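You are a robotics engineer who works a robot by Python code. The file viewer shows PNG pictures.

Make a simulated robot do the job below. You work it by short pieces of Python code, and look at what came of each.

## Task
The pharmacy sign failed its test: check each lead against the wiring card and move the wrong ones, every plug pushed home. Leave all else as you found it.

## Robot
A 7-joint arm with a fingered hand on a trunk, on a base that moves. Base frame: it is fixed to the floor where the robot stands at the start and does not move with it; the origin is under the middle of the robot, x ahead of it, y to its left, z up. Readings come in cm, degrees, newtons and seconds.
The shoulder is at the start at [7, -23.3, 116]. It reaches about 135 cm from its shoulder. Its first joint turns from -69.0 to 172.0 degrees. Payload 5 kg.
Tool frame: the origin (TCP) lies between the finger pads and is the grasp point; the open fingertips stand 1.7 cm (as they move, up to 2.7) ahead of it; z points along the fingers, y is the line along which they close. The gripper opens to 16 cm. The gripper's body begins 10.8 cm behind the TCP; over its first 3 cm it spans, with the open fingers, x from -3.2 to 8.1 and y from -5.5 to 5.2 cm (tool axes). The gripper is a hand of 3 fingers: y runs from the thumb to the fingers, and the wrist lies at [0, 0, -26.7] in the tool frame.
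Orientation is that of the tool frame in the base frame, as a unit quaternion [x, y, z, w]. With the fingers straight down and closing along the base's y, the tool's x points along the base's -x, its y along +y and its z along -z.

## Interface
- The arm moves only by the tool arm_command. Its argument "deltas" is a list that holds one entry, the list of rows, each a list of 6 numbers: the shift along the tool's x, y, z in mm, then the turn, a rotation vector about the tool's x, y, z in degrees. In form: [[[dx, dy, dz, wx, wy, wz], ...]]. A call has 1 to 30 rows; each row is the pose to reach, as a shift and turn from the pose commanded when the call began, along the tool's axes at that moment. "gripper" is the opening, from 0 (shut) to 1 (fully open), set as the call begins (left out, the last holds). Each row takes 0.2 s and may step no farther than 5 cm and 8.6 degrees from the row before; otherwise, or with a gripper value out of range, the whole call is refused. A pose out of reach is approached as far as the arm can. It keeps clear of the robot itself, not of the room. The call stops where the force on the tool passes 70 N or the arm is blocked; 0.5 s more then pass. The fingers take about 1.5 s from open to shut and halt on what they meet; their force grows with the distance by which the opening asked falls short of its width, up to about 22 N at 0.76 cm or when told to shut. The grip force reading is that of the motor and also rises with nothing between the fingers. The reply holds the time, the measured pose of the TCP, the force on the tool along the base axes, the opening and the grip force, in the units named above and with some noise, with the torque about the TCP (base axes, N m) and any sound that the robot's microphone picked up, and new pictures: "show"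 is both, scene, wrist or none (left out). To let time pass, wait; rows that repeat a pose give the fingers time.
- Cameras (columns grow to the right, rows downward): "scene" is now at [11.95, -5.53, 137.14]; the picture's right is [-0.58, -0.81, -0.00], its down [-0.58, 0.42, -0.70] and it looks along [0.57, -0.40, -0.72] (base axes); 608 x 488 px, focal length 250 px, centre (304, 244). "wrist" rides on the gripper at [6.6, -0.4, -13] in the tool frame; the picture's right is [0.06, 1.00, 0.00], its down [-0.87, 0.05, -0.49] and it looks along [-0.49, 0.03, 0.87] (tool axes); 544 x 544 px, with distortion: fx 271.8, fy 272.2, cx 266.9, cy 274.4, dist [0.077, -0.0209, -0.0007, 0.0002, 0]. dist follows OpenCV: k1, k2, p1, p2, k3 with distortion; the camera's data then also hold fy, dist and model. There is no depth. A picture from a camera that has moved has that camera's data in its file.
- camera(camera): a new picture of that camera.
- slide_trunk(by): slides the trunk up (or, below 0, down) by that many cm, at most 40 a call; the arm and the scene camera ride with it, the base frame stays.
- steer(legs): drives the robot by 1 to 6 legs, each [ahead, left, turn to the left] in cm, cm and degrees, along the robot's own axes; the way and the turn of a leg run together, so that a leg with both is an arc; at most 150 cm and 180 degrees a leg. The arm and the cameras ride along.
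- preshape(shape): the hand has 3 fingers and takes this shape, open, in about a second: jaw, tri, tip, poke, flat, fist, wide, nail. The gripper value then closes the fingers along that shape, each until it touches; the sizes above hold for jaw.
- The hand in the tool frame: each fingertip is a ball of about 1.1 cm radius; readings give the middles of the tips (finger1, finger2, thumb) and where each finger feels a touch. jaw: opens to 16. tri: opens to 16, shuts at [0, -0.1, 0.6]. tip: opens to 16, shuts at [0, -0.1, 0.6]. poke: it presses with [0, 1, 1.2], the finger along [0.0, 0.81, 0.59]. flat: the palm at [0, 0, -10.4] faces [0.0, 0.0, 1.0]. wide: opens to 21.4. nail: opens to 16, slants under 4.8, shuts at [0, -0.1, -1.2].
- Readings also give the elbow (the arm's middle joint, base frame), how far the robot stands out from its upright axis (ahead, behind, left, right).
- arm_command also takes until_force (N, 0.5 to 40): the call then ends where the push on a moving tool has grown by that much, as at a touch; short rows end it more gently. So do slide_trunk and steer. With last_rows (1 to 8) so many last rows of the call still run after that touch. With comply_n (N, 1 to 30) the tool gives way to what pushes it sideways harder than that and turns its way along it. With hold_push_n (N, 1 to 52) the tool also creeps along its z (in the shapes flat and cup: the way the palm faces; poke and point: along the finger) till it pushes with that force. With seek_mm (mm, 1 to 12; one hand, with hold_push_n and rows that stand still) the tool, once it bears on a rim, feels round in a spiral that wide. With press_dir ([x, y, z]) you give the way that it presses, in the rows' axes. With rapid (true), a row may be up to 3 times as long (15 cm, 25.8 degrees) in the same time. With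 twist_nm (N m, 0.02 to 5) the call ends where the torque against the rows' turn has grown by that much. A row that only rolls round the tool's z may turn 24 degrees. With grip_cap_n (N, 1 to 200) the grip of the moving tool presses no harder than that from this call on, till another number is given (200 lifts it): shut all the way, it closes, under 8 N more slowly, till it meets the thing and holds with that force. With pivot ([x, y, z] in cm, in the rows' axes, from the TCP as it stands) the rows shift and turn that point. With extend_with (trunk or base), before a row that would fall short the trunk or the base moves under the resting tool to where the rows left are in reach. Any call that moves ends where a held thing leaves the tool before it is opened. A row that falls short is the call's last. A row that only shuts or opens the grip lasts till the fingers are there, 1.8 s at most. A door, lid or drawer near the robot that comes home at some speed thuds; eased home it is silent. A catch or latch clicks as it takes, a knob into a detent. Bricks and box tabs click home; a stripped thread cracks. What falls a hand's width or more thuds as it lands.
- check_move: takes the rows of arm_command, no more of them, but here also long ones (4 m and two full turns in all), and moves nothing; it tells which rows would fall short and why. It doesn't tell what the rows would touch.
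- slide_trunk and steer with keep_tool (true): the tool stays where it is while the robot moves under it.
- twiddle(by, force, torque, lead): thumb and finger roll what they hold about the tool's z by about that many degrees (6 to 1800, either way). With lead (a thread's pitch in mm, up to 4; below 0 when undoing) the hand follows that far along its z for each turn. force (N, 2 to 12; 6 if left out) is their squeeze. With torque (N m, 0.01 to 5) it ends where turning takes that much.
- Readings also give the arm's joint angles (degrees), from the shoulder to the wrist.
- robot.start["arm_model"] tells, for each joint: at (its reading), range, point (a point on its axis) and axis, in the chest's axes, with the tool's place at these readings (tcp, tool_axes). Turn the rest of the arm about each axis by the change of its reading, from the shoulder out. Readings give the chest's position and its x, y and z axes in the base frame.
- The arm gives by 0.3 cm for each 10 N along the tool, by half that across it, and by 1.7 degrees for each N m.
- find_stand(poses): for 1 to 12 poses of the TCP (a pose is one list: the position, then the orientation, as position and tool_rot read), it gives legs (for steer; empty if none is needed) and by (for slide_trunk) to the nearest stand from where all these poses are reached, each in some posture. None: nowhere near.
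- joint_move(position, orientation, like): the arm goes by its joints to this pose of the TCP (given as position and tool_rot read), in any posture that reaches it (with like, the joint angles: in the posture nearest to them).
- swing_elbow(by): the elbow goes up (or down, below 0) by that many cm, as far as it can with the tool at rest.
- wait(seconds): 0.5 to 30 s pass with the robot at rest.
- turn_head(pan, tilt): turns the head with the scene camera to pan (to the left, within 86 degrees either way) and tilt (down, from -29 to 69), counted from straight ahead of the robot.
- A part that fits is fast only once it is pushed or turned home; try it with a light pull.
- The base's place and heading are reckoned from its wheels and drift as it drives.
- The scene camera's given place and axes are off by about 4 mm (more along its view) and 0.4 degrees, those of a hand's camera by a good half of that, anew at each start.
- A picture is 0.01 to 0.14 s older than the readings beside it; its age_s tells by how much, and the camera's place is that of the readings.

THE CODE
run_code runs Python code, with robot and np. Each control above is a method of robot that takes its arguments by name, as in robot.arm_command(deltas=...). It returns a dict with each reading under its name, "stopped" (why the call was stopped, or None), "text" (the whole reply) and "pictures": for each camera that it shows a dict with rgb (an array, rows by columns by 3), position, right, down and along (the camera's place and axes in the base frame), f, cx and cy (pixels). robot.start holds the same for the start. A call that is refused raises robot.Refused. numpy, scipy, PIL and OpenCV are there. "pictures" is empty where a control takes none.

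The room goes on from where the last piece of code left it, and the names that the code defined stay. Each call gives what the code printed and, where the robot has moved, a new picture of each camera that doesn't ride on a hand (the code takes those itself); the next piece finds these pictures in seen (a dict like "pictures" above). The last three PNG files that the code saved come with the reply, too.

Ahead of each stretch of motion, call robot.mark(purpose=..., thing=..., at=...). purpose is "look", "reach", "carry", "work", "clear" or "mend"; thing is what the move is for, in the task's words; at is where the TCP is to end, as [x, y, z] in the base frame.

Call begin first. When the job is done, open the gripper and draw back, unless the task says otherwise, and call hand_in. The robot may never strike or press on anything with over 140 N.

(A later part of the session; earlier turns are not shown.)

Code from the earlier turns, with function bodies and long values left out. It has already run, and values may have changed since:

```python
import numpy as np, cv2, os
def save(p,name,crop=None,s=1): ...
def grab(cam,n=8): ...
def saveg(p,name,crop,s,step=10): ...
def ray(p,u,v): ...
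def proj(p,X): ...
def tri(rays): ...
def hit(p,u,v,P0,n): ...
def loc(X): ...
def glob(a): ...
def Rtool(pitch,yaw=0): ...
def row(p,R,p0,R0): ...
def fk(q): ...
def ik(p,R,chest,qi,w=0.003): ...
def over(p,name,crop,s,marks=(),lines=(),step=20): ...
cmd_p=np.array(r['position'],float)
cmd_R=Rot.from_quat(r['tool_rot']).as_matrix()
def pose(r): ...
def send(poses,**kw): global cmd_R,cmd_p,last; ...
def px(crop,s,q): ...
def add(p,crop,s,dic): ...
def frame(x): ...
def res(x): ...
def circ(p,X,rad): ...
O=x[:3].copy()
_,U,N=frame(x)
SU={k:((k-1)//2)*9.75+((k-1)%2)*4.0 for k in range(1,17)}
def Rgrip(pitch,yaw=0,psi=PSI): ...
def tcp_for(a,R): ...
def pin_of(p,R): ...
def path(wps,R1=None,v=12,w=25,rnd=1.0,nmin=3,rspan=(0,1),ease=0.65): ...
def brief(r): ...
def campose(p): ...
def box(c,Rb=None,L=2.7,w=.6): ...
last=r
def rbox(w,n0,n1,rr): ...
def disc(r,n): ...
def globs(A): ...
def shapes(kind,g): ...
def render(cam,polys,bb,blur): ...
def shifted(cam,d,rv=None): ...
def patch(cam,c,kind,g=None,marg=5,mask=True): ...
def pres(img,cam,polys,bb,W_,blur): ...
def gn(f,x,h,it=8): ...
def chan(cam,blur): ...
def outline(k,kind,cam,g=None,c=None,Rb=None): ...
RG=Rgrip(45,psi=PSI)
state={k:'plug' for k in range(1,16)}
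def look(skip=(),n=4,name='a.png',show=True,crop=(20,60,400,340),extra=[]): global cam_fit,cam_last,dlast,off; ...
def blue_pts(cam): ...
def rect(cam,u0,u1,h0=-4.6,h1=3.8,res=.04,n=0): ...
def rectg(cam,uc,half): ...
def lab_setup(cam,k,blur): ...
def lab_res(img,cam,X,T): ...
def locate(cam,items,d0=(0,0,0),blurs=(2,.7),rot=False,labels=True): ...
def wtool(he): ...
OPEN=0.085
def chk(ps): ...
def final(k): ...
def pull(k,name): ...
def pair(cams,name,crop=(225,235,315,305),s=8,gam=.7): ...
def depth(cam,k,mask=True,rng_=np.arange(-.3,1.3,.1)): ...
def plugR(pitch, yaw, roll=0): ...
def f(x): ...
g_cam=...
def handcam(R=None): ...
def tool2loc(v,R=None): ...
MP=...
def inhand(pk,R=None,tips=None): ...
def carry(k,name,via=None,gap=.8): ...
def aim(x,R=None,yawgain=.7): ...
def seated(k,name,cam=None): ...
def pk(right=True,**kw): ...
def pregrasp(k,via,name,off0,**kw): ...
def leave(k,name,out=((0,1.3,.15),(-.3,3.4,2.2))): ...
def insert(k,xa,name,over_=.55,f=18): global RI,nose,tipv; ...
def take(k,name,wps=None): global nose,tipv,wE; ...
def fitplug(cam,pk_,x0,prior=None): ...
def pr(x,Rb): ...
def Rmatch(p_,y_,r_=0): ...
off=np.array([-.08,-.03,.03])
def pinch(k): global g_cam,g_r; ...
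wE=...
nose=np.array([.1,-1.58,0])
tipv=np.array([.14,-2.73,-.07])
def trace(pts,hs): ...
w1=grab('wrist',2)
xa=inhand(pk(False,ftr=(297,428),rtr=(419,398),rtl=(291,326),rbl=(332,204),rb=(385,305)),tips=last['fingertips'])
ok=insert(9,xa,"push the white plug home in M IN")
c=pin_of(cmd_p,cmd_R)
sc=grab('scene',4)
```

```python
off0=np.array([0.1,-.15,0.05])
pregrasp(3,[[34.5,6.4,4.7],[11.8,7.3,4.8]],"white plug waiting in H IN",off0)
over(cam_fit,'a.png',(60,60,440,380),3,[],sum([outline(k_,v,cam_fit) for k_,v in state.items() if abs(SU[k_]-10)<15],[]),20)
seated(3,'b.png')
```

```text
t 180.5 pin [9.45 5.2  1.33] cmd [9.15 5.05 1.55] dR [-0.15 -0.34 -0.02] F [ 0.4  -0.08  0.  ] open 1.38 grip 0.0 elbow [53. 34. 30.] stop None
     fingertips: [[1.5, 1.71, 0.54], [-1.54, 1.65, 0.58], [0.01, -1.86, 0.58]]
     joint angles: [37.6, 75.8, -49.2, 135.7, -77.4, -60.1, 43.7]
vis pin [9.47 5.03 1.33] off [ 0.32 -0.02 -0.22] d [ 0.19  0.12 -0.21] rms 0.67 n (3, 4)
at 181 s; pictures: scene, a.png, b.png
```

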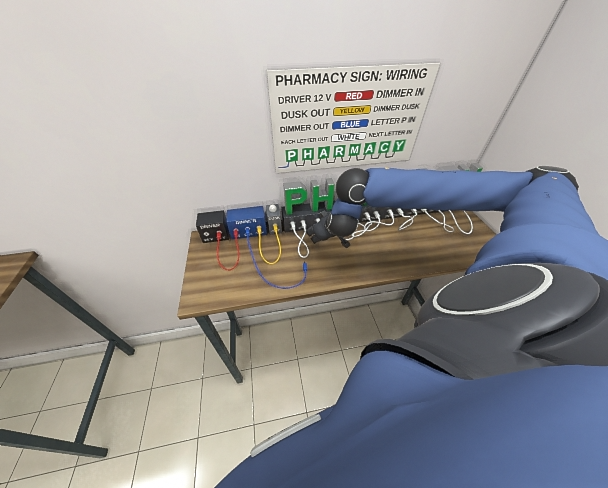

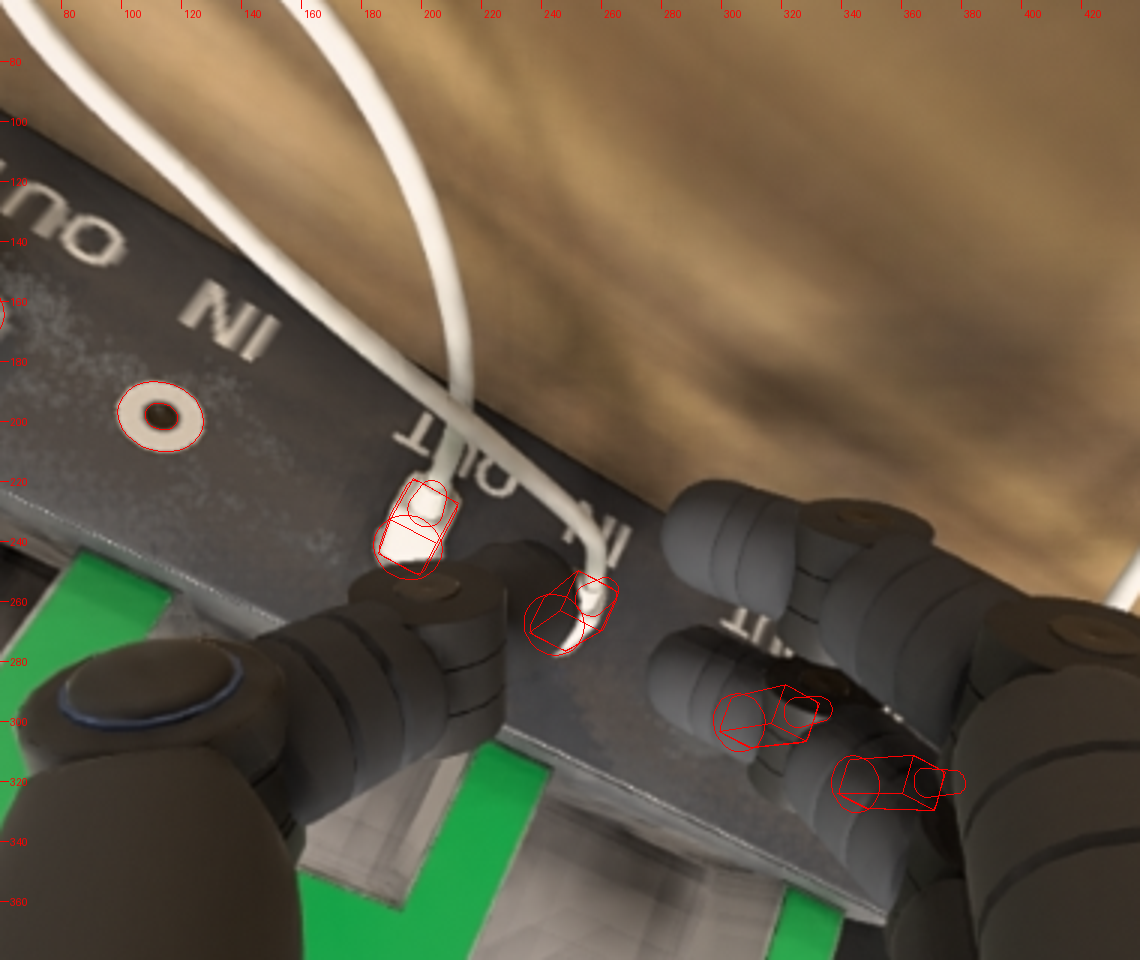

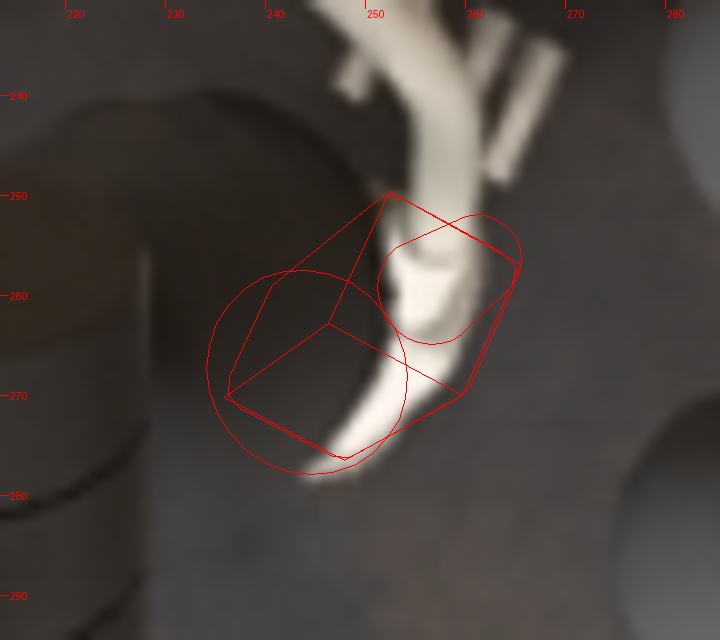

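```python
print([ (j['range']) for j in robot.start['arm_model']['joints']] if 'joints' in robot.start['arm_model'] else robot.start['arm_model'])
def take(k,name,wps=None,du=0):
    global wE,nose,tipv
    tgt=np.array([SU[k]-.04+du,1.9,-.04])
    wps=wps or [(-.4,4.0,.35),(-.08,3.2,-.1)]
    send(chk(path([np.array([SU[k]+1.5*du,0,0])+w_-off for w_ in wps]+[tgt-off],RG,v=3.5,rnd=.25)),until_force=5)
    if last['stopped']: look(skip=(k,k-1,k-2,k+1),crop=(150,160,450,360)); return False
    tr=look(skip=(k,k-1,k-2,k+1),show=False,n=2)
    if np.abs(tr-tgt).max()>.22: seated(k,'b.png'); return False
    if not pinch(k): pair([cam_last,g_cam],'a.png'); return False
    r=pull(k,name); wE=grab('wrist',1)
    nose=np.array([.05,-1.62,-.03]); tipv=np.array([.12,-2.77,-.1])
    if 'pop' not in r['text'] or r['touch'][1] is None: pair([g_cam,wE],'a.png'); return False
    return True
off=np.array([.27,.03,-.15])
ok=take(3,"white plug waiting in H IN",du=.1); print(ok)
if ok: pair([g_cam,wE],'a.png')
```

```text
{'at': [2.58, 125.16, -2.21, 118.33, -72.4, 30.59, 31.68], 'range': [[-66.0, 170.0], [-23.0, 147.0], [-147.0, 147.0], [2.0, 144.0], [-84.0, 84.0], [-115.0, 115.0], [-172.0, 172.0]], 'point': [[6.76, -13.87, 0.15], [6.76, -22.66, 0.2], [6.3, -36.38, 9.97], [9.0, -68.47, 32.82], [48.57, -55.65, 23.69], [51.11, -59.81, 15.63], [51.13, -59.87, 10.13]], 'axis': [[0.0, -1.0, 0.0057], [-0.9989, -0.0003, -0.047], [-0.0271, -0.8142, 0.5799], [0.0, 0.5801, 0.8145], [0.4506, -0.7272, 0.5179], [0.851, 0.5252, -0.0028], [0.0031, -0.0104, -0.9999]], 'slides': [False, False, False, False, False, False, False], 'tcp': [51.2, -60.09, -11.04], 'tool_axes': [[-1.0, -0.0001, -0.0031], [-0.0001, 0.9999, -0.0104], [0.0031, -0.0104, -0.9999]]}
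t 182.4 pin [9.6  1.84 0.  ] cmd [9.54 1.87 0.11] dR [-0.3  -0.22 -0.23] F [-0.26 -0.32 -0.1 ] open 1.39 grip 0.0 elbow [53. 35. 30.] stop None
     fingertips: [[1.5, 1.71, 0.54], [-1.54, 1.65, 0.58], [0.01, -1.86, 0.58]]
     joint angles: [35.7, 76.3, -48.5, 131.3, -68.2, -59.3, 33.7]
vis pin [9.7  1.79 0.14] off [ 0.16 -0.08  0.03] d [ 0.2   0.15 -0.12] rms 0.69 n (1, 4)
t 183.7 pin [ 9.68  1.77 -0.  ] cmd [9.54 1.87 0.11] dR [-0.11 -0.36 -0.12] F [ 0.56 -2.36  0.5 ] open 0.56 grip 22.1 elbow [54. 35. 30.] stop None
     mean force: [0.47, 0.03, 0.4]
     fingertips: [[1.48, 0.29, 0.34], [-1.42, 1.11, 0.65], [0.02, -1.28, 0.35]]
     touch: [[0.76, 0.11, -0.28], [-1.2, 0.33, 0.55], [-0.39, -0.48, 0.39]]
     joint angles: [35.6, 76.3, -48.4, 131.3, -67.7, -59.3, 33.4]
t 185.2 pin [ 9.78  4.37 -0.11] cmd [9.54 4.27 0.11] dR [-0.15 -0.34 -0.02] F [ 0.36 -0.17  0.2 ] open 0.46 grip 15.3 elbow [54. 35. 30.] stop None
     fingertips: [[1.48, 0.29, 0.34], [-1.51, 1.13, 0.7], [0.02, -1.28, 0.35]]
     touch: [[0.68, 0.07, -0.07], [-1.17, 0.52, 0.67], [-0.45, -0.55, 0.41]]
     joint angles: [35.0, 76.7, -49.0, 134.1, -70.2, -60.7, 37.3]
     heard: pop
True
at 185 s; pictures: scene, a.png
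```

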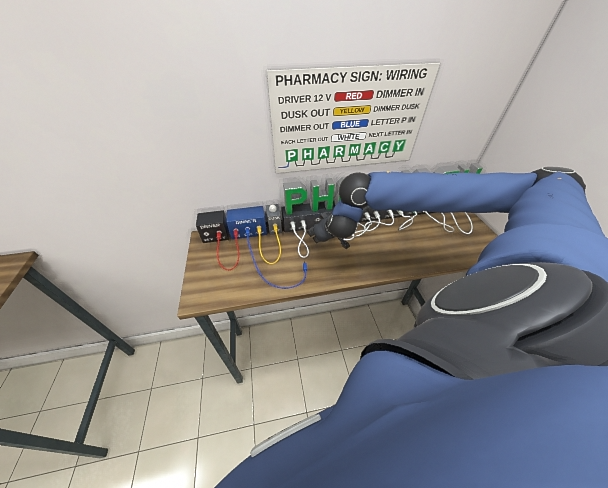

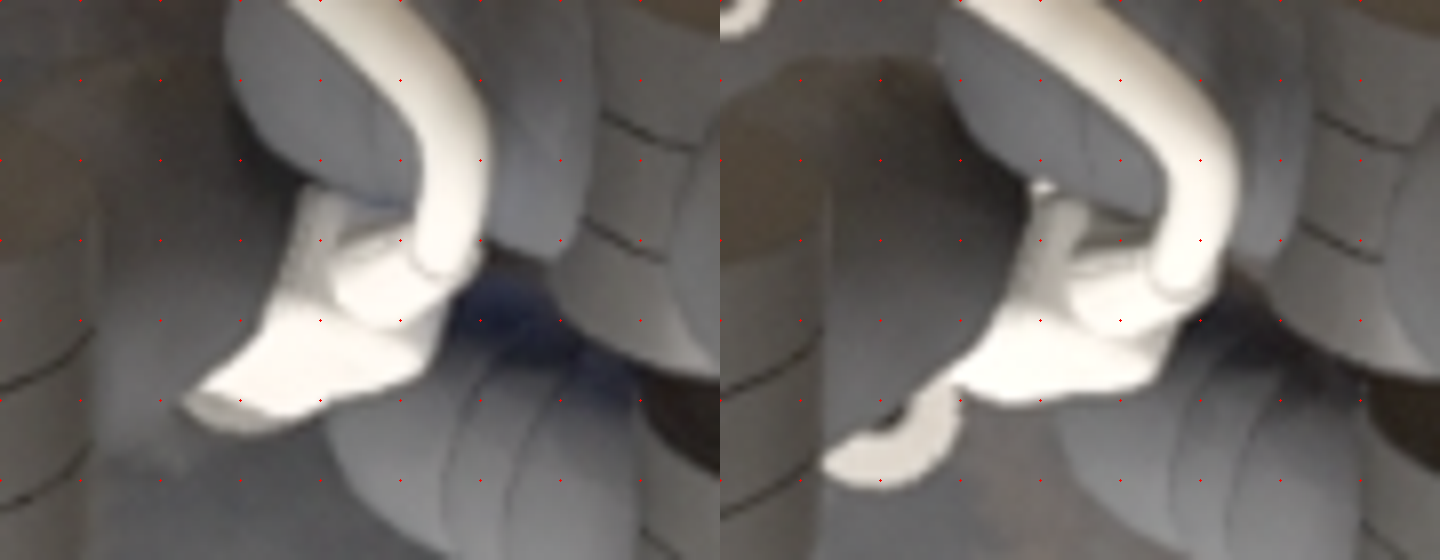

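```python
off_c=np.array([0.1,-.03,.03])
nose=np.array([0.0,-1.55,-.15]); tipv=np.array([.0,-2.7,-.28])
carry(5,"white plug from H OUT's lead to the first A's IN",gap=.9)
pair([wE,cam_last],'a.png')
saveg(cam_last,'c.png',(0,0,544,544),2,40)
```

```text
t 187.9 pin [19.6   3.55  0.19] cmd [19.4   3.63  0.25] dR [-0.11 -0.36 -0.12] F [-0.6  -0.82 -0.5 ] open 0.23 grip 22.3 elbow [60. 43. 43.] stop None
     fingertips: [[1.44, 0.04, 0.28], [-1.51, 1.13, 0.7], [-0.05, -1.02, 0.31]]
     touch: [-, [-1.16, 0.61, 0.59], [-0.32, -0.37, 0.35]]
     joint angles: [27.3, 94.0, -53.1, 132.7, -35.8, -51.9, 15.0]
vis pin [19.6   3.42  0.21] off [ 0.2  -0.21 -0.04] d [ 0.13  0.16 -0.21] rms 0.61 n (2, 4)
at 188 s; pictures: scene, a.png, c.png
```

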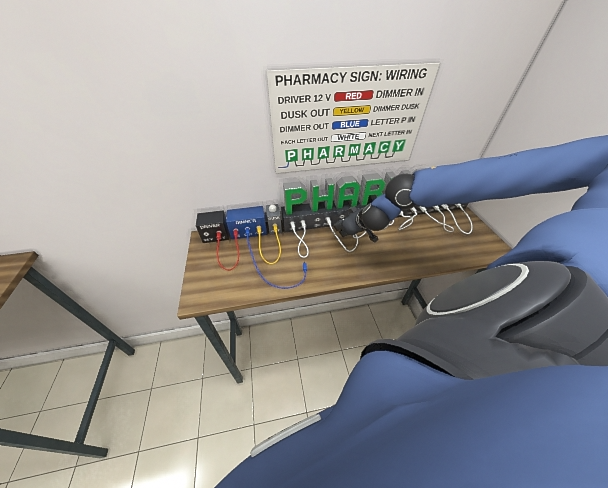

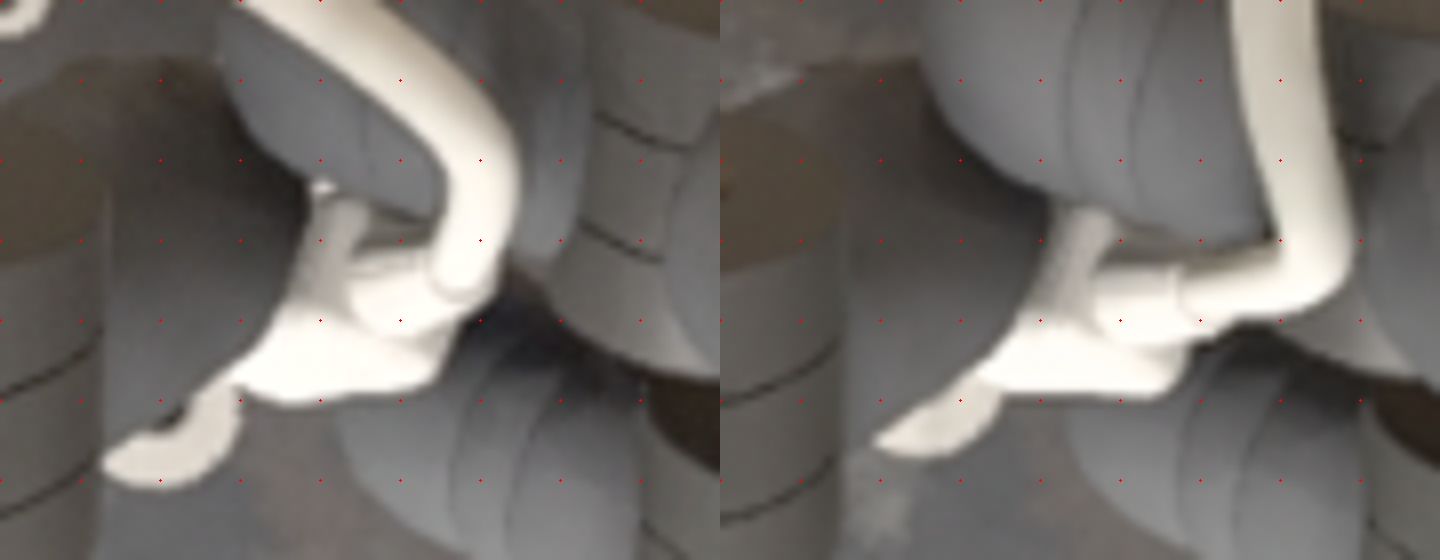

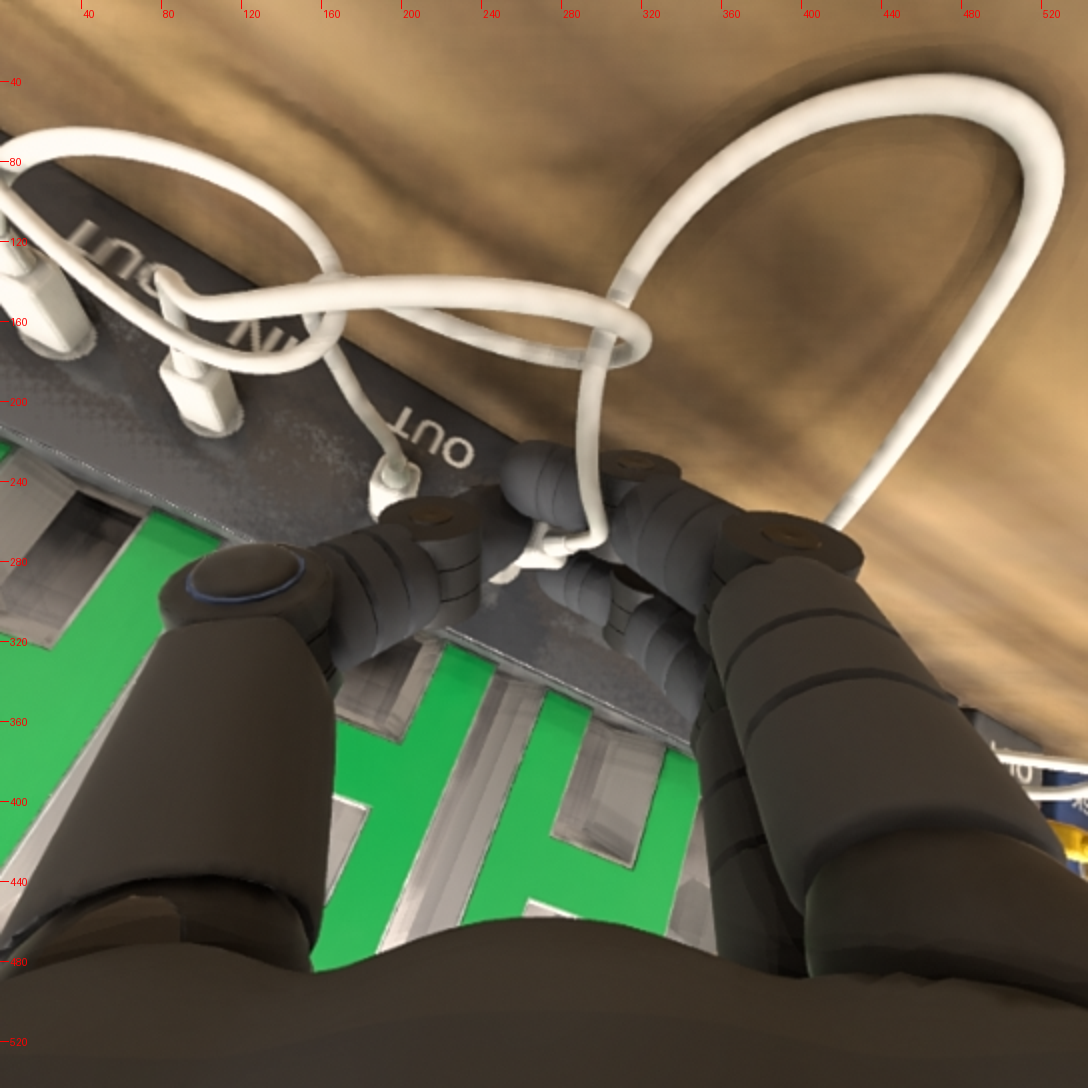

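```python
xa=inhand(pk(ftr=(1008,394),rtr=(1165,394),rtl=(1025,322),rb=(1128,303)),tips=last['fingertips'])
pair([cam_last],'a.png',crop=(240,245,300,300),s=16,gam=1.3)
```

```text
nose [ 0.07 -1.41 -0.27] pitch,yaw,roll [ 7.43 -4.72  1.24] pin tip [ 0.16 -2.55 -0.42] rms 0.6210863249143548
tips in plug frame [array([ 1.14,  2.79, -1.28]), array([-1.31,  1.38,  0.15]), array([1.3 , 1.65, 0.14])]
at 188 s; pictures: a.png
```

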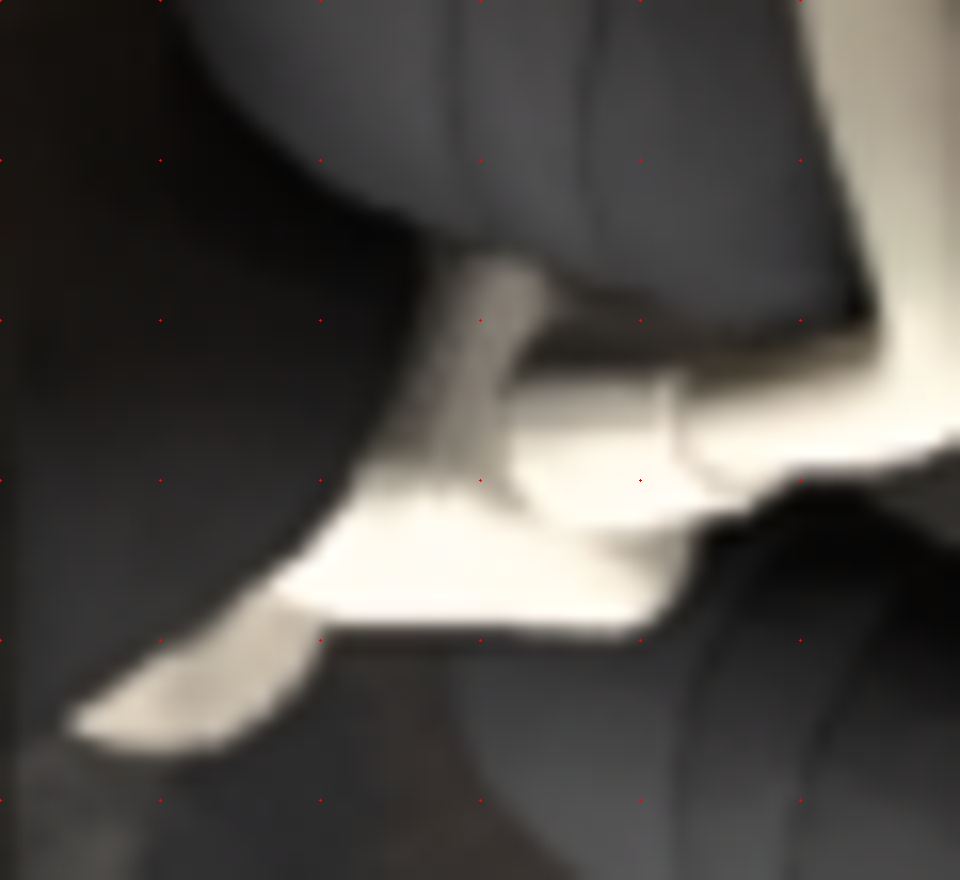

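```python
def pz(o=(240,245),s=16,**kw): return {a:np.array([o[0]+b[0]/s-.5,o[1]+b[1]/s-.5]) for a,b in kw.items()}
xa=inhand(pz(ftr=(335,622),rtr=(648,622),rtl=(425,478),rbl=(490,255),rb=(585,440),re=(735,435)),tips=last['fingertips'])
hc=handcam(); hc['rgb']=cam_last['rgb']
over(hc,'a.png',(240,245,300,300),16,[],outline(5,'plug',hc,c=xa[:3],Rb=plugR(*xa[3:])),10)
```

```text
nose [ 0.13 -1.47 -0.28] pitch,yaw,roll [ 6.9  -7.25  5.03] pin tip [ 0.27 -2.61 -0.42] rms 0.8493001848868864
tips in plug frame [array([ 1.13,  2.82, -1.32]), array([-1.29,  1.51,  0.25]), array([1.33, 1.66, 0.08])]
at 188 s; pictures: a.png
```

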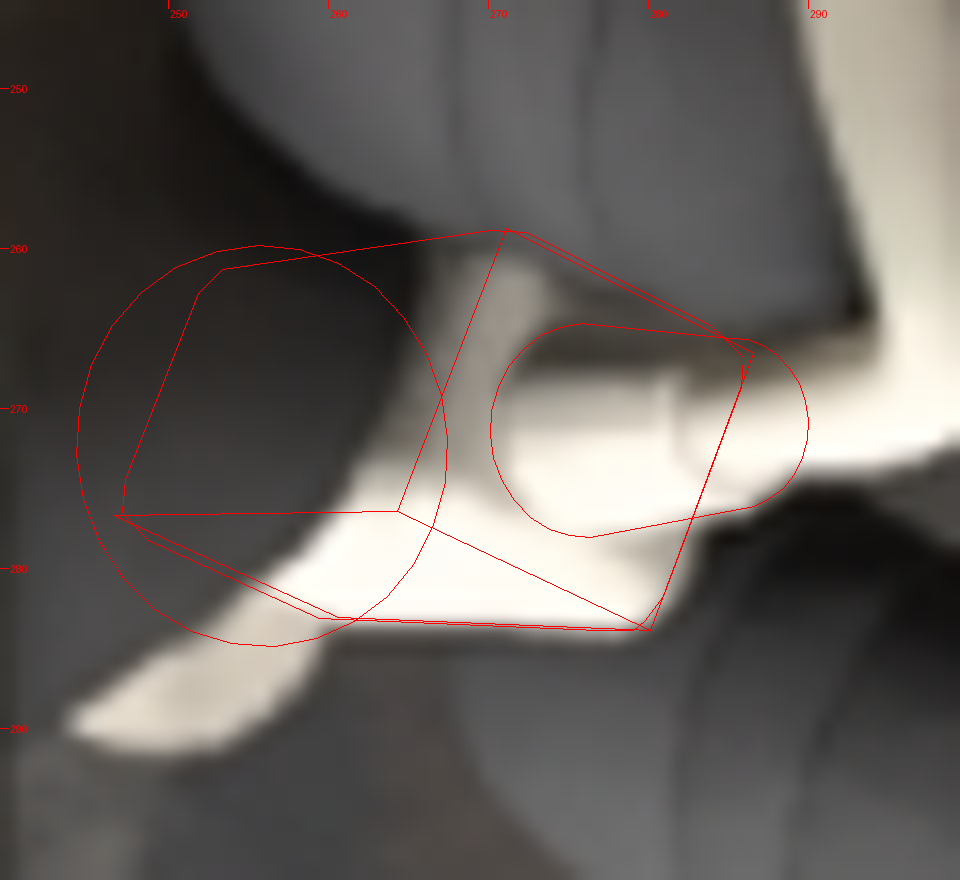

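```python
xa=np.array([.1,-1.44,-.275,7.2,-6,3.])
RI_,n_,t_=aim(xa); print(n_,t_)
chk(path([np.array([SU[5],0,0])-t_-off+[0,-1.7,0]],RI_))
ok=insert(5,xa,"push the white plug home in the first A's IN")
print(ok)
seated(5,'b.png')
```

```text
[-0.01 -1.47 -0.09] [ 0.03 -2.62 -0.09]
t 190.2 pin [19.51  1.66  0.1 ] cmd [19.32  1.63  0.13] dR [-0.33 -0.38 -0.22] F [1.26 4.6  1.7 ] open 0.2 grip 22.3 elbow [60. 43. 45.] stop None
     fingertips: [[1.44, 0.04, 0.28], [-1.51, 1.36, 0.7], [-0.05, -1.02, 0.31]]
     touch: [-, [-1.18, 0.53, 0.59], [-0.27, -0.31, 0.36]]
     joint angles: [23.3, 95.9, -59.3, 131.4, -6.3, -53.0, -8.9]
     heard: snap
vis pin [19.5   1.57  0.19] off [ 0.19 -0.06  0.07] d [ 0.13  0.16 -0.08] rms 0.70 n (1, 4)
nose [-0.   0.1  0.1]
True
at 190 s; pictures: scene, b.png
```

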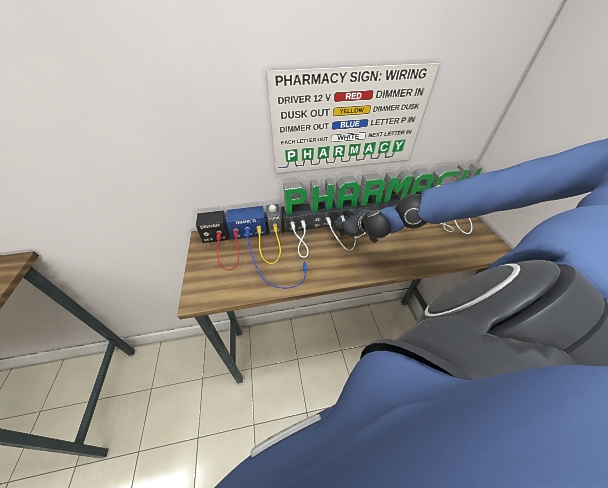

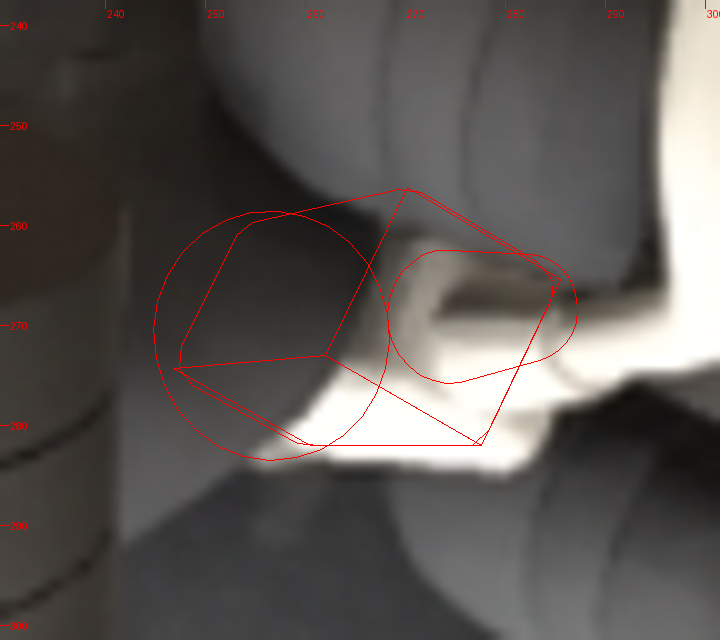

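```python
state[5]='plug'
def leaveL(k,name,end=(-2.4,3.4,3.3)):
    robot.mark(purpose='clear',thing=name,at=list(map(float,tcp_for([SU[k]+end[0],1.6+end[1],end[2]],RG))))
    c=pin_of(cmd_p,cmd_R); c[0]=SU[k]-off[0]-.05
    send(path([c+[-.2,.5,0]],cmd_R,nmin=2,v=10),gripper=OPEN)
    send(path([c+[-.55,1.4,.3],c+[-1.1,2.4,2.0],c+end],RG,v=5,rnd=.3,rspan=(.1,1)),gripper=.15)
    return look(skip=(k-2,k-1),show=False,n=3)
leaveL(5,"white plug in the first A's IN")
over(cam_fit,'a.png',(60,60,500,440),2.5 if False else 3,[],sum([outline(k_,v,cam_fit) for k_,v in state.items() if abs(SU[k_]-19)<15],[]),20)
seated(5,'c.png')
sc=grab('scene',4); saveg(sc,'b.png',(240,195,390,295),8,10)
```

```text
t 191.1 pin [19.08  2.19  0.08] cmd [19.06  2.13  0.13] dR [-0.36 -0.31 -0.12] F [-0.31 -0.19  0.9 ] open 1.42 grip 0.0 elbow [60. 43. 45.] stop None
     fingertips: [[1.42, 1.8, 0.76], [-1.47, 1.77, 0.62], [0.03, -2.04, 0.46]]
     joint angles: [23.0, 95.8, -59.5, 132.0, -5.6, -53.8, -9.3]
t 192.7 pin [16.9   5.02  3.28] cmd [16.86  5.03  3.43] dR [-0.29 -0.42  0.07] F [-0.24  0.44 -0.4 ] open 2.26 grip 0.1 elbow [59. 41. 41.] stop None
     fingertips: [[1.46, 2.18, 0.57], [-1.5, 2.18, 0.55], [-0.04, -2.36, 0.51]]
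     joint angles: [29.8, 91.4, -48.3, 136.5, -50.6, -53.5, 25.7]
vis pin [17.02  4.96  3.32] off [ 0.16 -0.07 -0.11] d [ 0.08  0.1  -0.22] rms 0.66 n (3, 4)
at 193 s; pictures: scene, a.png, c.png, b.png
```

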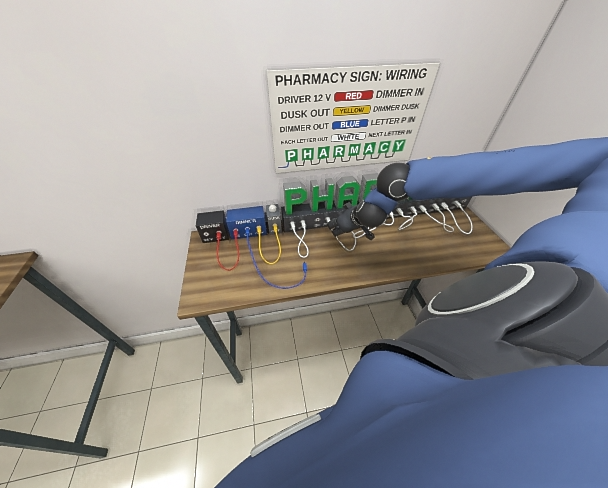

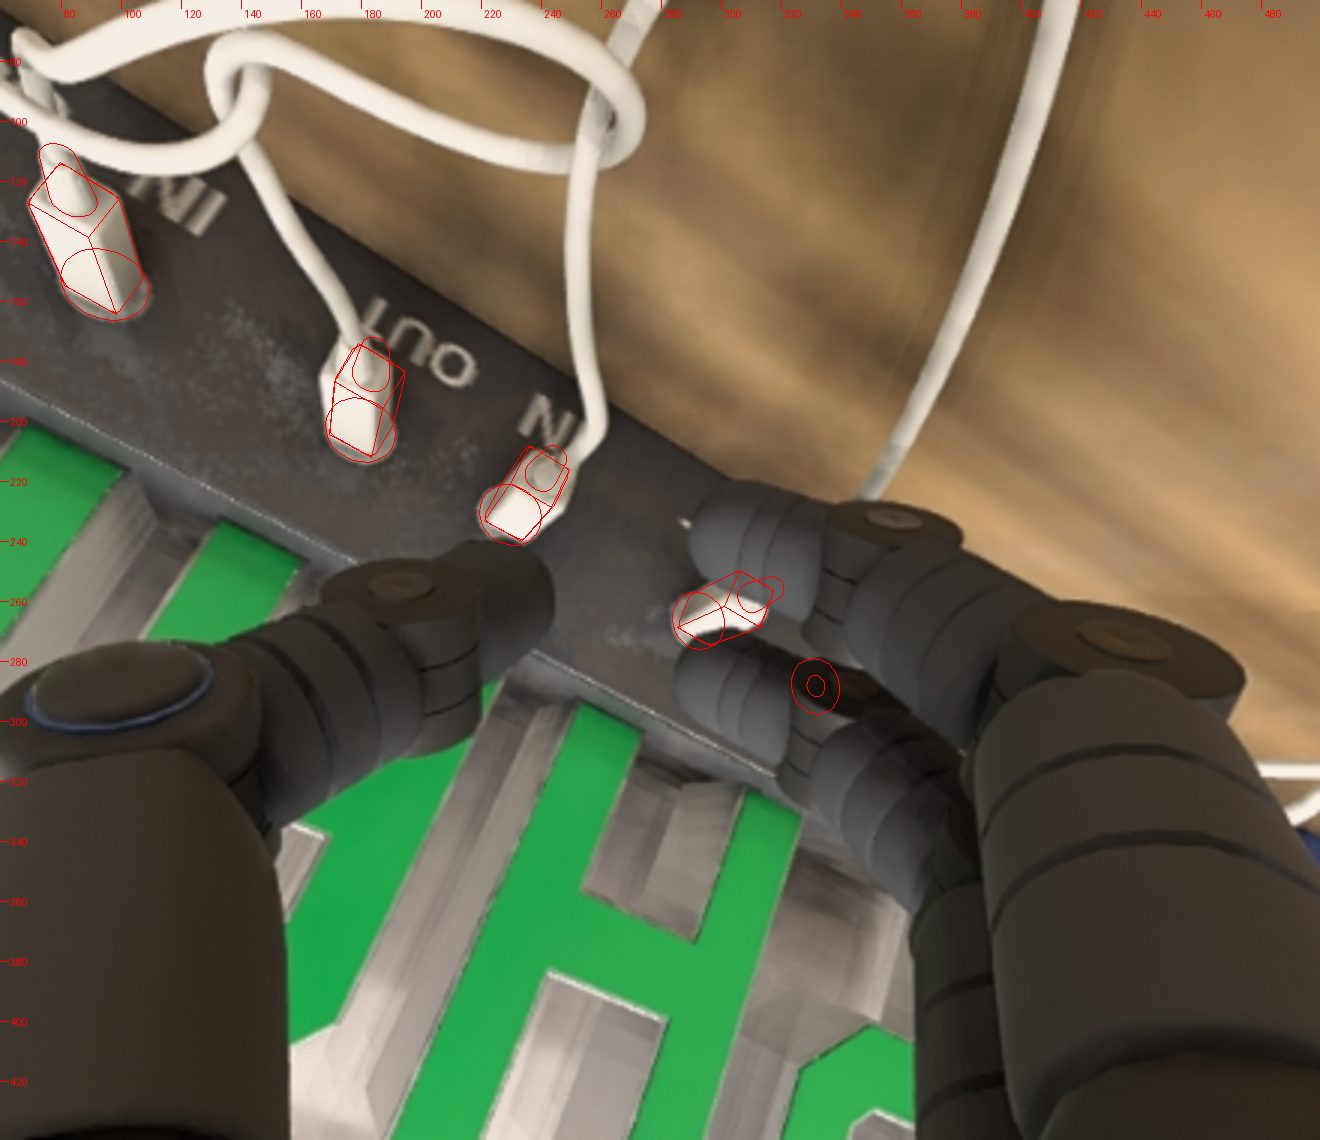

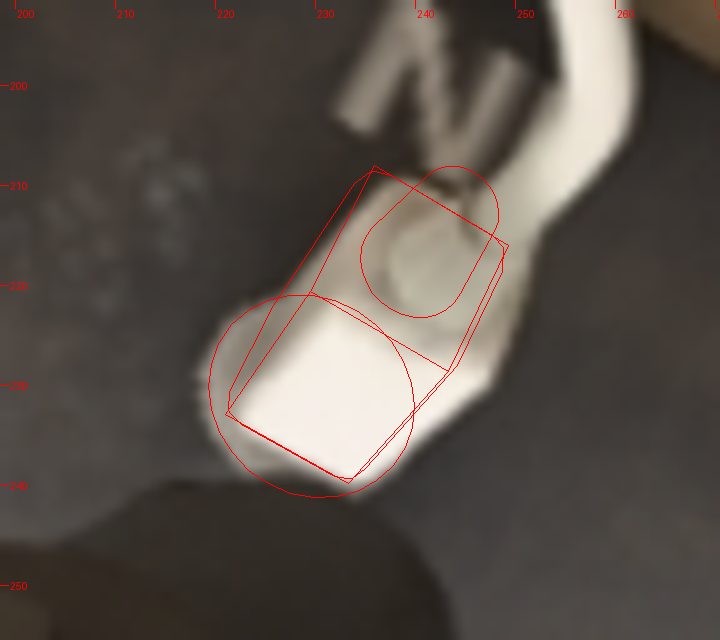

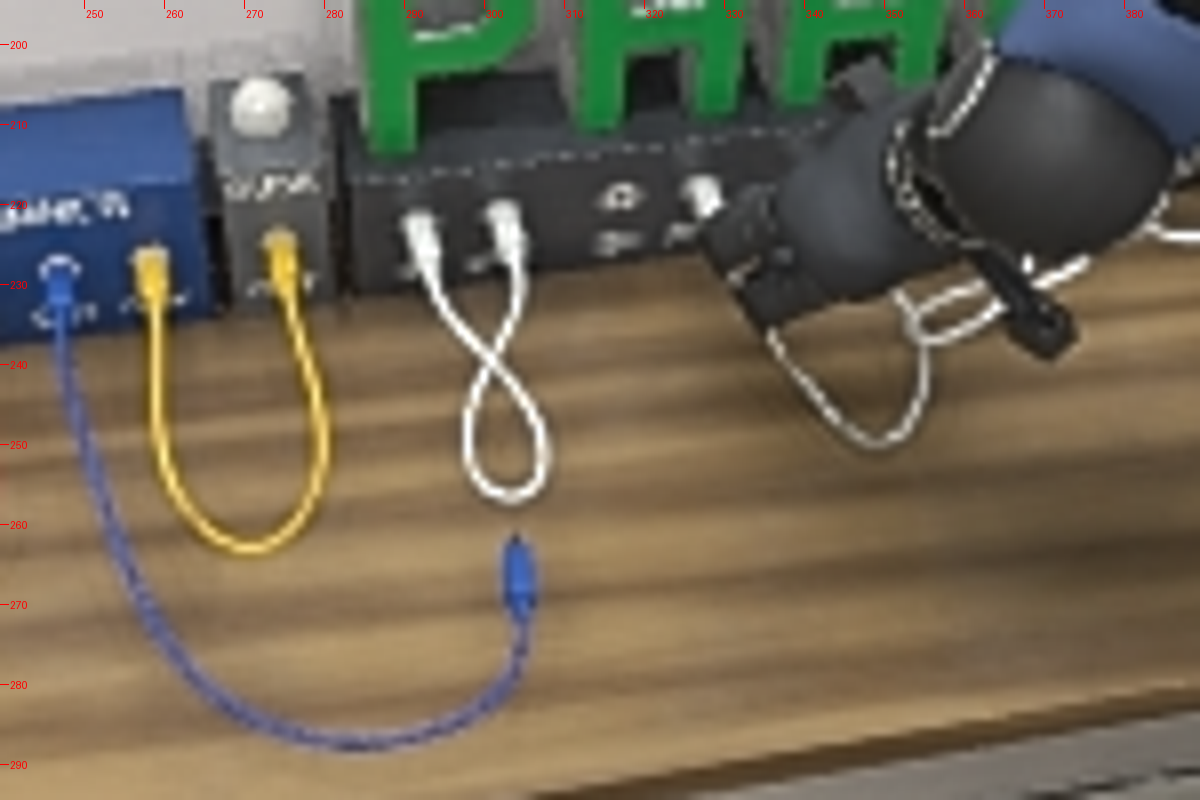

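```python
off0=np.array([0.2,-.1,-.1])
ps=path([[15,6.4,4.6],[2.0,7.0,4.6],np.array([-.7,6.6,3.8])-off0,np.array([-.5,4.9,1.6])-off0,[-.1,3.2,0],[0,1.9,0]],RG,v=12)
rows=[list(map(float,row(p,R,cmd_p,cmd_R))) for p,R in ps]
print(robot.check_move(deltas=[rows])['text'])
print(loc(hit(cam_fit,200,240+ (620-600)/3+20,O,N)))
```

```text
every row is in reach
fingertips at the last pose, as now bent (base frame): [[65.9, -24.1, 84.2], [68.2, -23.6, 86.1], [66.6, -28.1, 86.8]]
[20.23  0.    3.51]
at 193 s; pictures: scene
```

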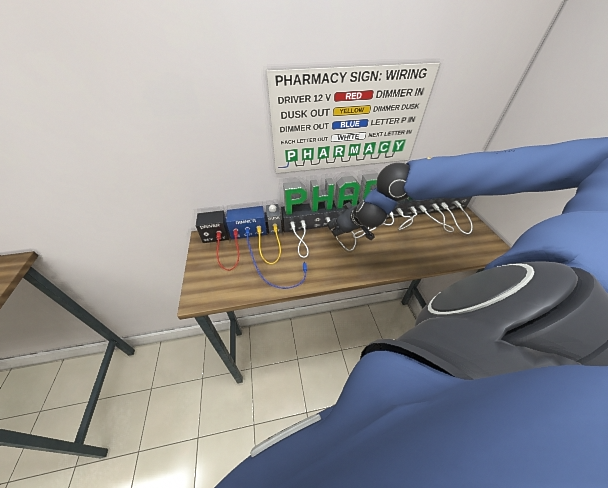

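```python
pregrasp(1,[[15,6.4,4.6],[2.0,7.0,4.6]],"white plug in P IN",off0)
over(cam_fit,'a.png',(60,60,440,380),3,[],sum([outline(k_,v,cam_fit) for k_,v in state.items() if abs(SU[k_]-0)<15],[]),20)
```

```text
t 196.9 pin [-0.61  4.68  1.57] cmd [-0.7  5.   1.7] dR [-0.43 -0.36 -0.24] F [-0.2 -0.9 -0.2] open 1.43 grip 0.1 elbow [36. 18. 47.] stop None
     fingertips: [[1.55, 1.65, 0.57], [-1.55, 1.69, 0.61], [0.03, -1.87, 0.51]]
     joint angles: [103.4, 55.4, -126.8, 134.0, -77.6, -56.7, 77.5]
vis pin [-0.5   4.57  1.55] off [ 0.2  -0.43 -0.15] d [ 0.22  0.13 -0.16] rms 0.51 n (3, 4)
at 197 s; pictures: scene, a.png
```

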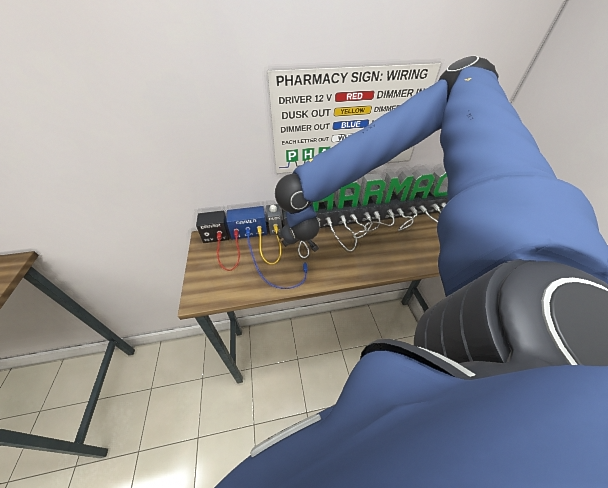

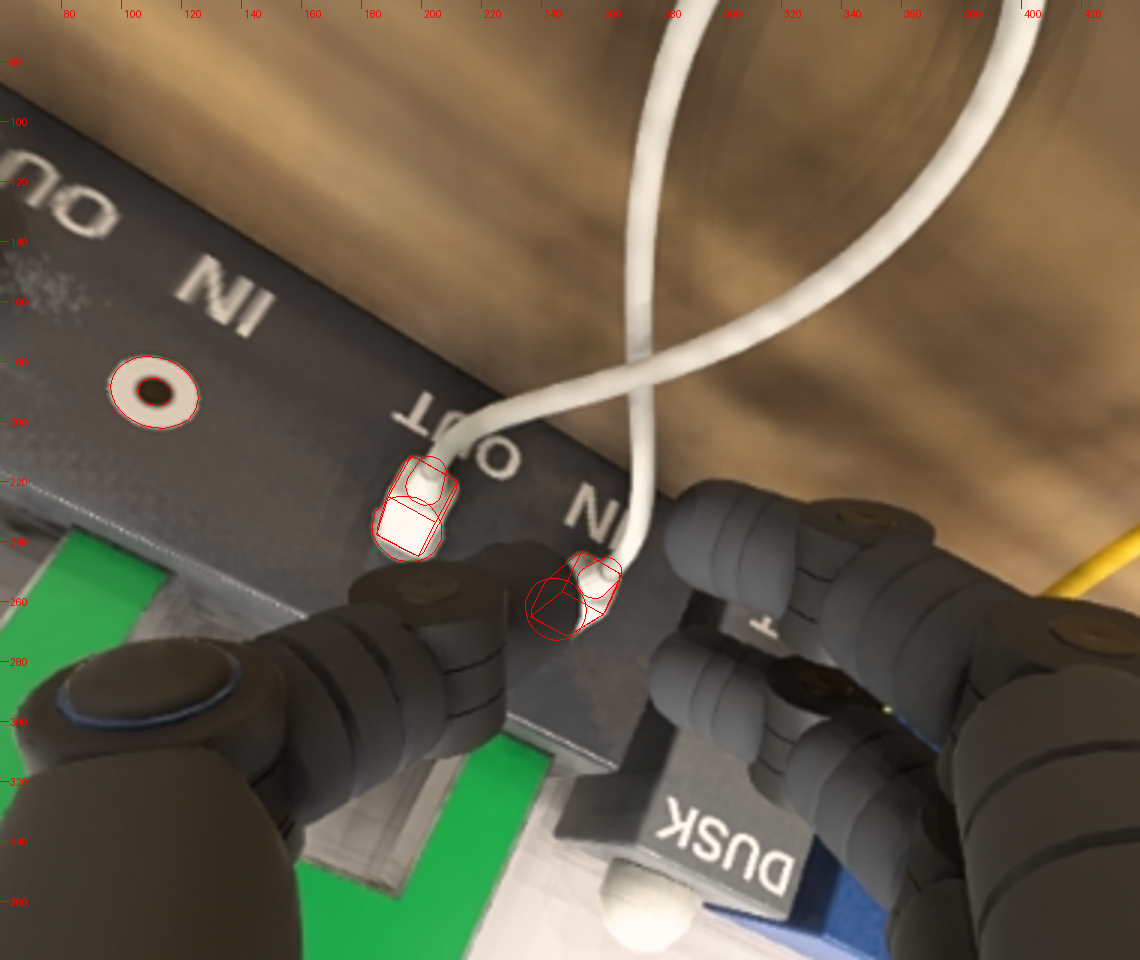

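```python
off=np.array([.18,-.36,-.08])
ok=take(1,"white plug in P IN"); print(ok)
if ok: pair([g_cam,wE],'a.png')
```

```text
t 199.5 pin [-0.09  2.34  0.03] cmd [-0.22  2.26  0.04] dR [-0.5  -0.43 -0.01] F [-1.12 -0.03  1.6 ] open 1.32 grip 0.0 elbow [38. 20. 46.] stop None
     fingertips: [[1.55, 1.65, 0.57], [-1.55, 1.69, 0.61], [0.03, -1.87, 0.51]]
     touch: [-, -, [0.81, -3.2, -0.09]]
     joint angles: [101.3, 58.4, -125.4, 130.5, -70.3, -57.4, 66.9]
vis pin [0.05 2.1  0.  ] off [ 0.27 -0.16 -0.04] d [ 0.24  0.03 -0.1 ] rms 0.53 n (1, 4)
t 200.7 pin [-0.04  2.23 -0.04] cmd [-0.22  2.26  0.04] dR [-0.36 -0.45 -0.08] F [ 1.56 -3.04  2.  ] open 0.0 grip 21.9 elbow [38. 19. 46.] stop None
     mean force: [0.24, -0.38, 0.18]
     fingertips: [[1.52, 0.26, 0.25], [-1.44, 1.5, 0.69], [0.05, -0.81, 0.36]]
     touch: [-, [-1.09, 0.77, 0.63], [-0.38, -0.14, 0.53]]
     joint angles: [101.3, 58.5, -125.4, 130.5, -70.2, -57.4, 66.9]
t 202.2 pin [-0.21  4.78 -0.1 ] cmd [-0.22  4.66  0.04] dR [-0.25 -0.34 -0.06] F [-0.43 -0.68  0.  ] open 0.03 grip 10.0 elbow [36. 18. 46.] stop None
     fingertips: [[1.52, 0.44, 0.4], [-1.5, 1.59, 0.79], [0.05, -0.81, 0.36]]
     touch: [-, [-1.08, 0.84, 0.58], [-0.31, -0.11, 0.41]]
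     joint angles: [101.3, 56.6, -126.7, 133.1, -74.5, -58.7, 74.1]
     heard: pop
True
at 202 s; pictures: scene, a.png
```

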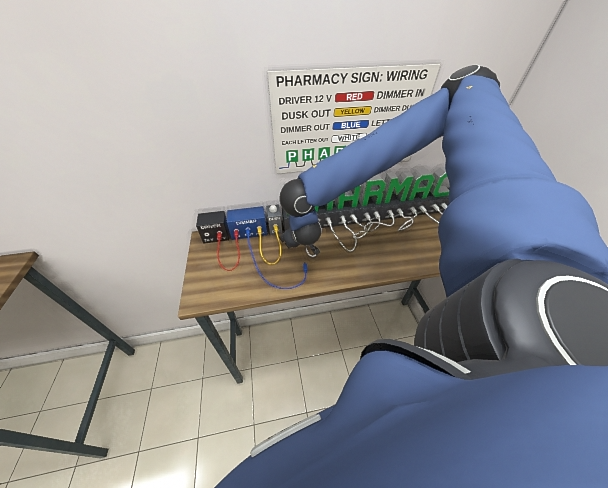

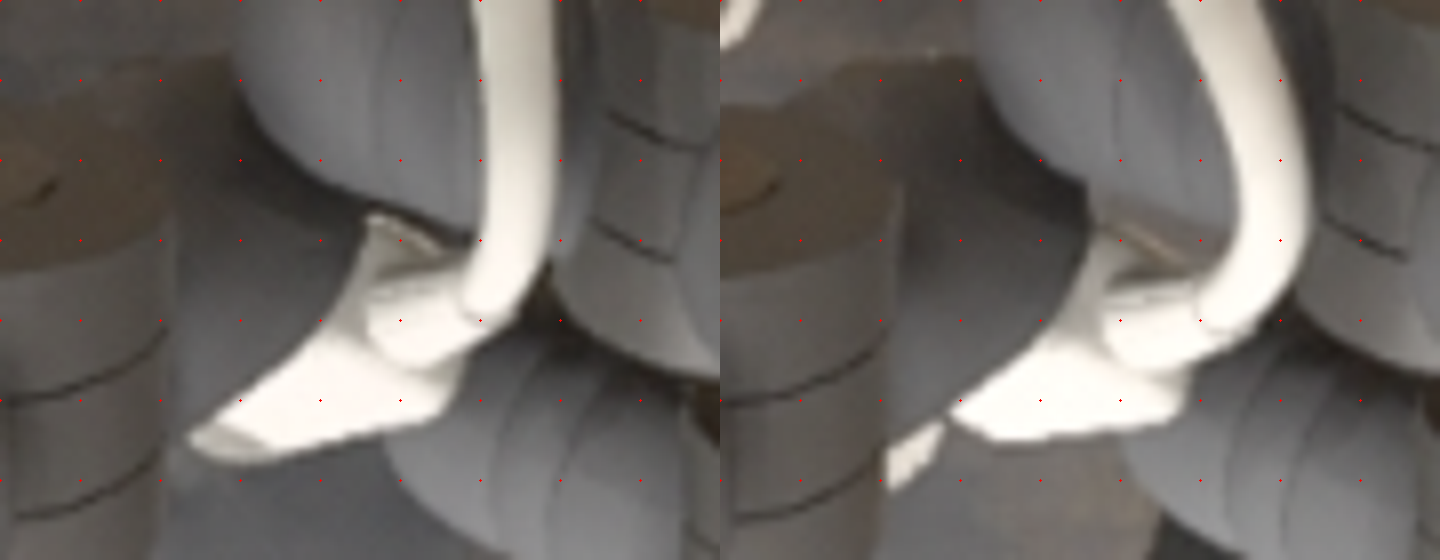

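```python
xa=inhand(pk(ftr=(995,441),rtr=(1180,414),rtl=(1050,338),rbl=(1100,226),rb=(1160,318)),tips=last['fingertips'])
nose=xa[:3]; tipv=xa[:3]+plugR(*xa[3:])@[0,-1.15,0]
off_c=np.array([.18,-.15,-.08])
carry(3,"white plug from P OUT's lead to H IN",gap=.9)
pair([wE,cam_last],'a.png')
saveg(cam_last,'c.png',(0,0,544,544),2,40)
```

```text
nose [-0.07 -1.78  0.04] pitch,yaw,roll [-0.53 -7.73  1.51] pin tip [ 0.08 -2.92  0.05] rms 0.8256238781118628
tips in plug frame [array([ 1.17,  3.37, -1.46]), array([-1.44,  1.92, -0.18]), array([ 1.44,  2.01, -0.12])]
t 204.8 pin [ 9.41  4.06 -0.15] cmd [9.49 3.97 0.03] dR [-0.4  -0.32  0.01] F [ 0.28 -0.35  0.6 ] open 0.0 grip 9.8 elbow [51. 30. 42.] stop None
     fingertips: [[1.52, 0.44, 0.4], [-1.52, 1.71, 0.84], [0.03, -0.81, 0.42]]
     touch: [-, [-1.11, 0.99, 0.62], [-0.24, -0.04, 0.49]]
     joint angles: [98.8, 76.6, -122.4, 133.9, -56.1, -59.2, 41.2]
vis pin [ 9.53  3.9  -0.11] off [ 0.04 -0.07 -0.13] d [ 0.01  0.14 -0.13] rms 0.62 n (2, 4)
at 205 s; pictures: scene, a.png, c.png
```

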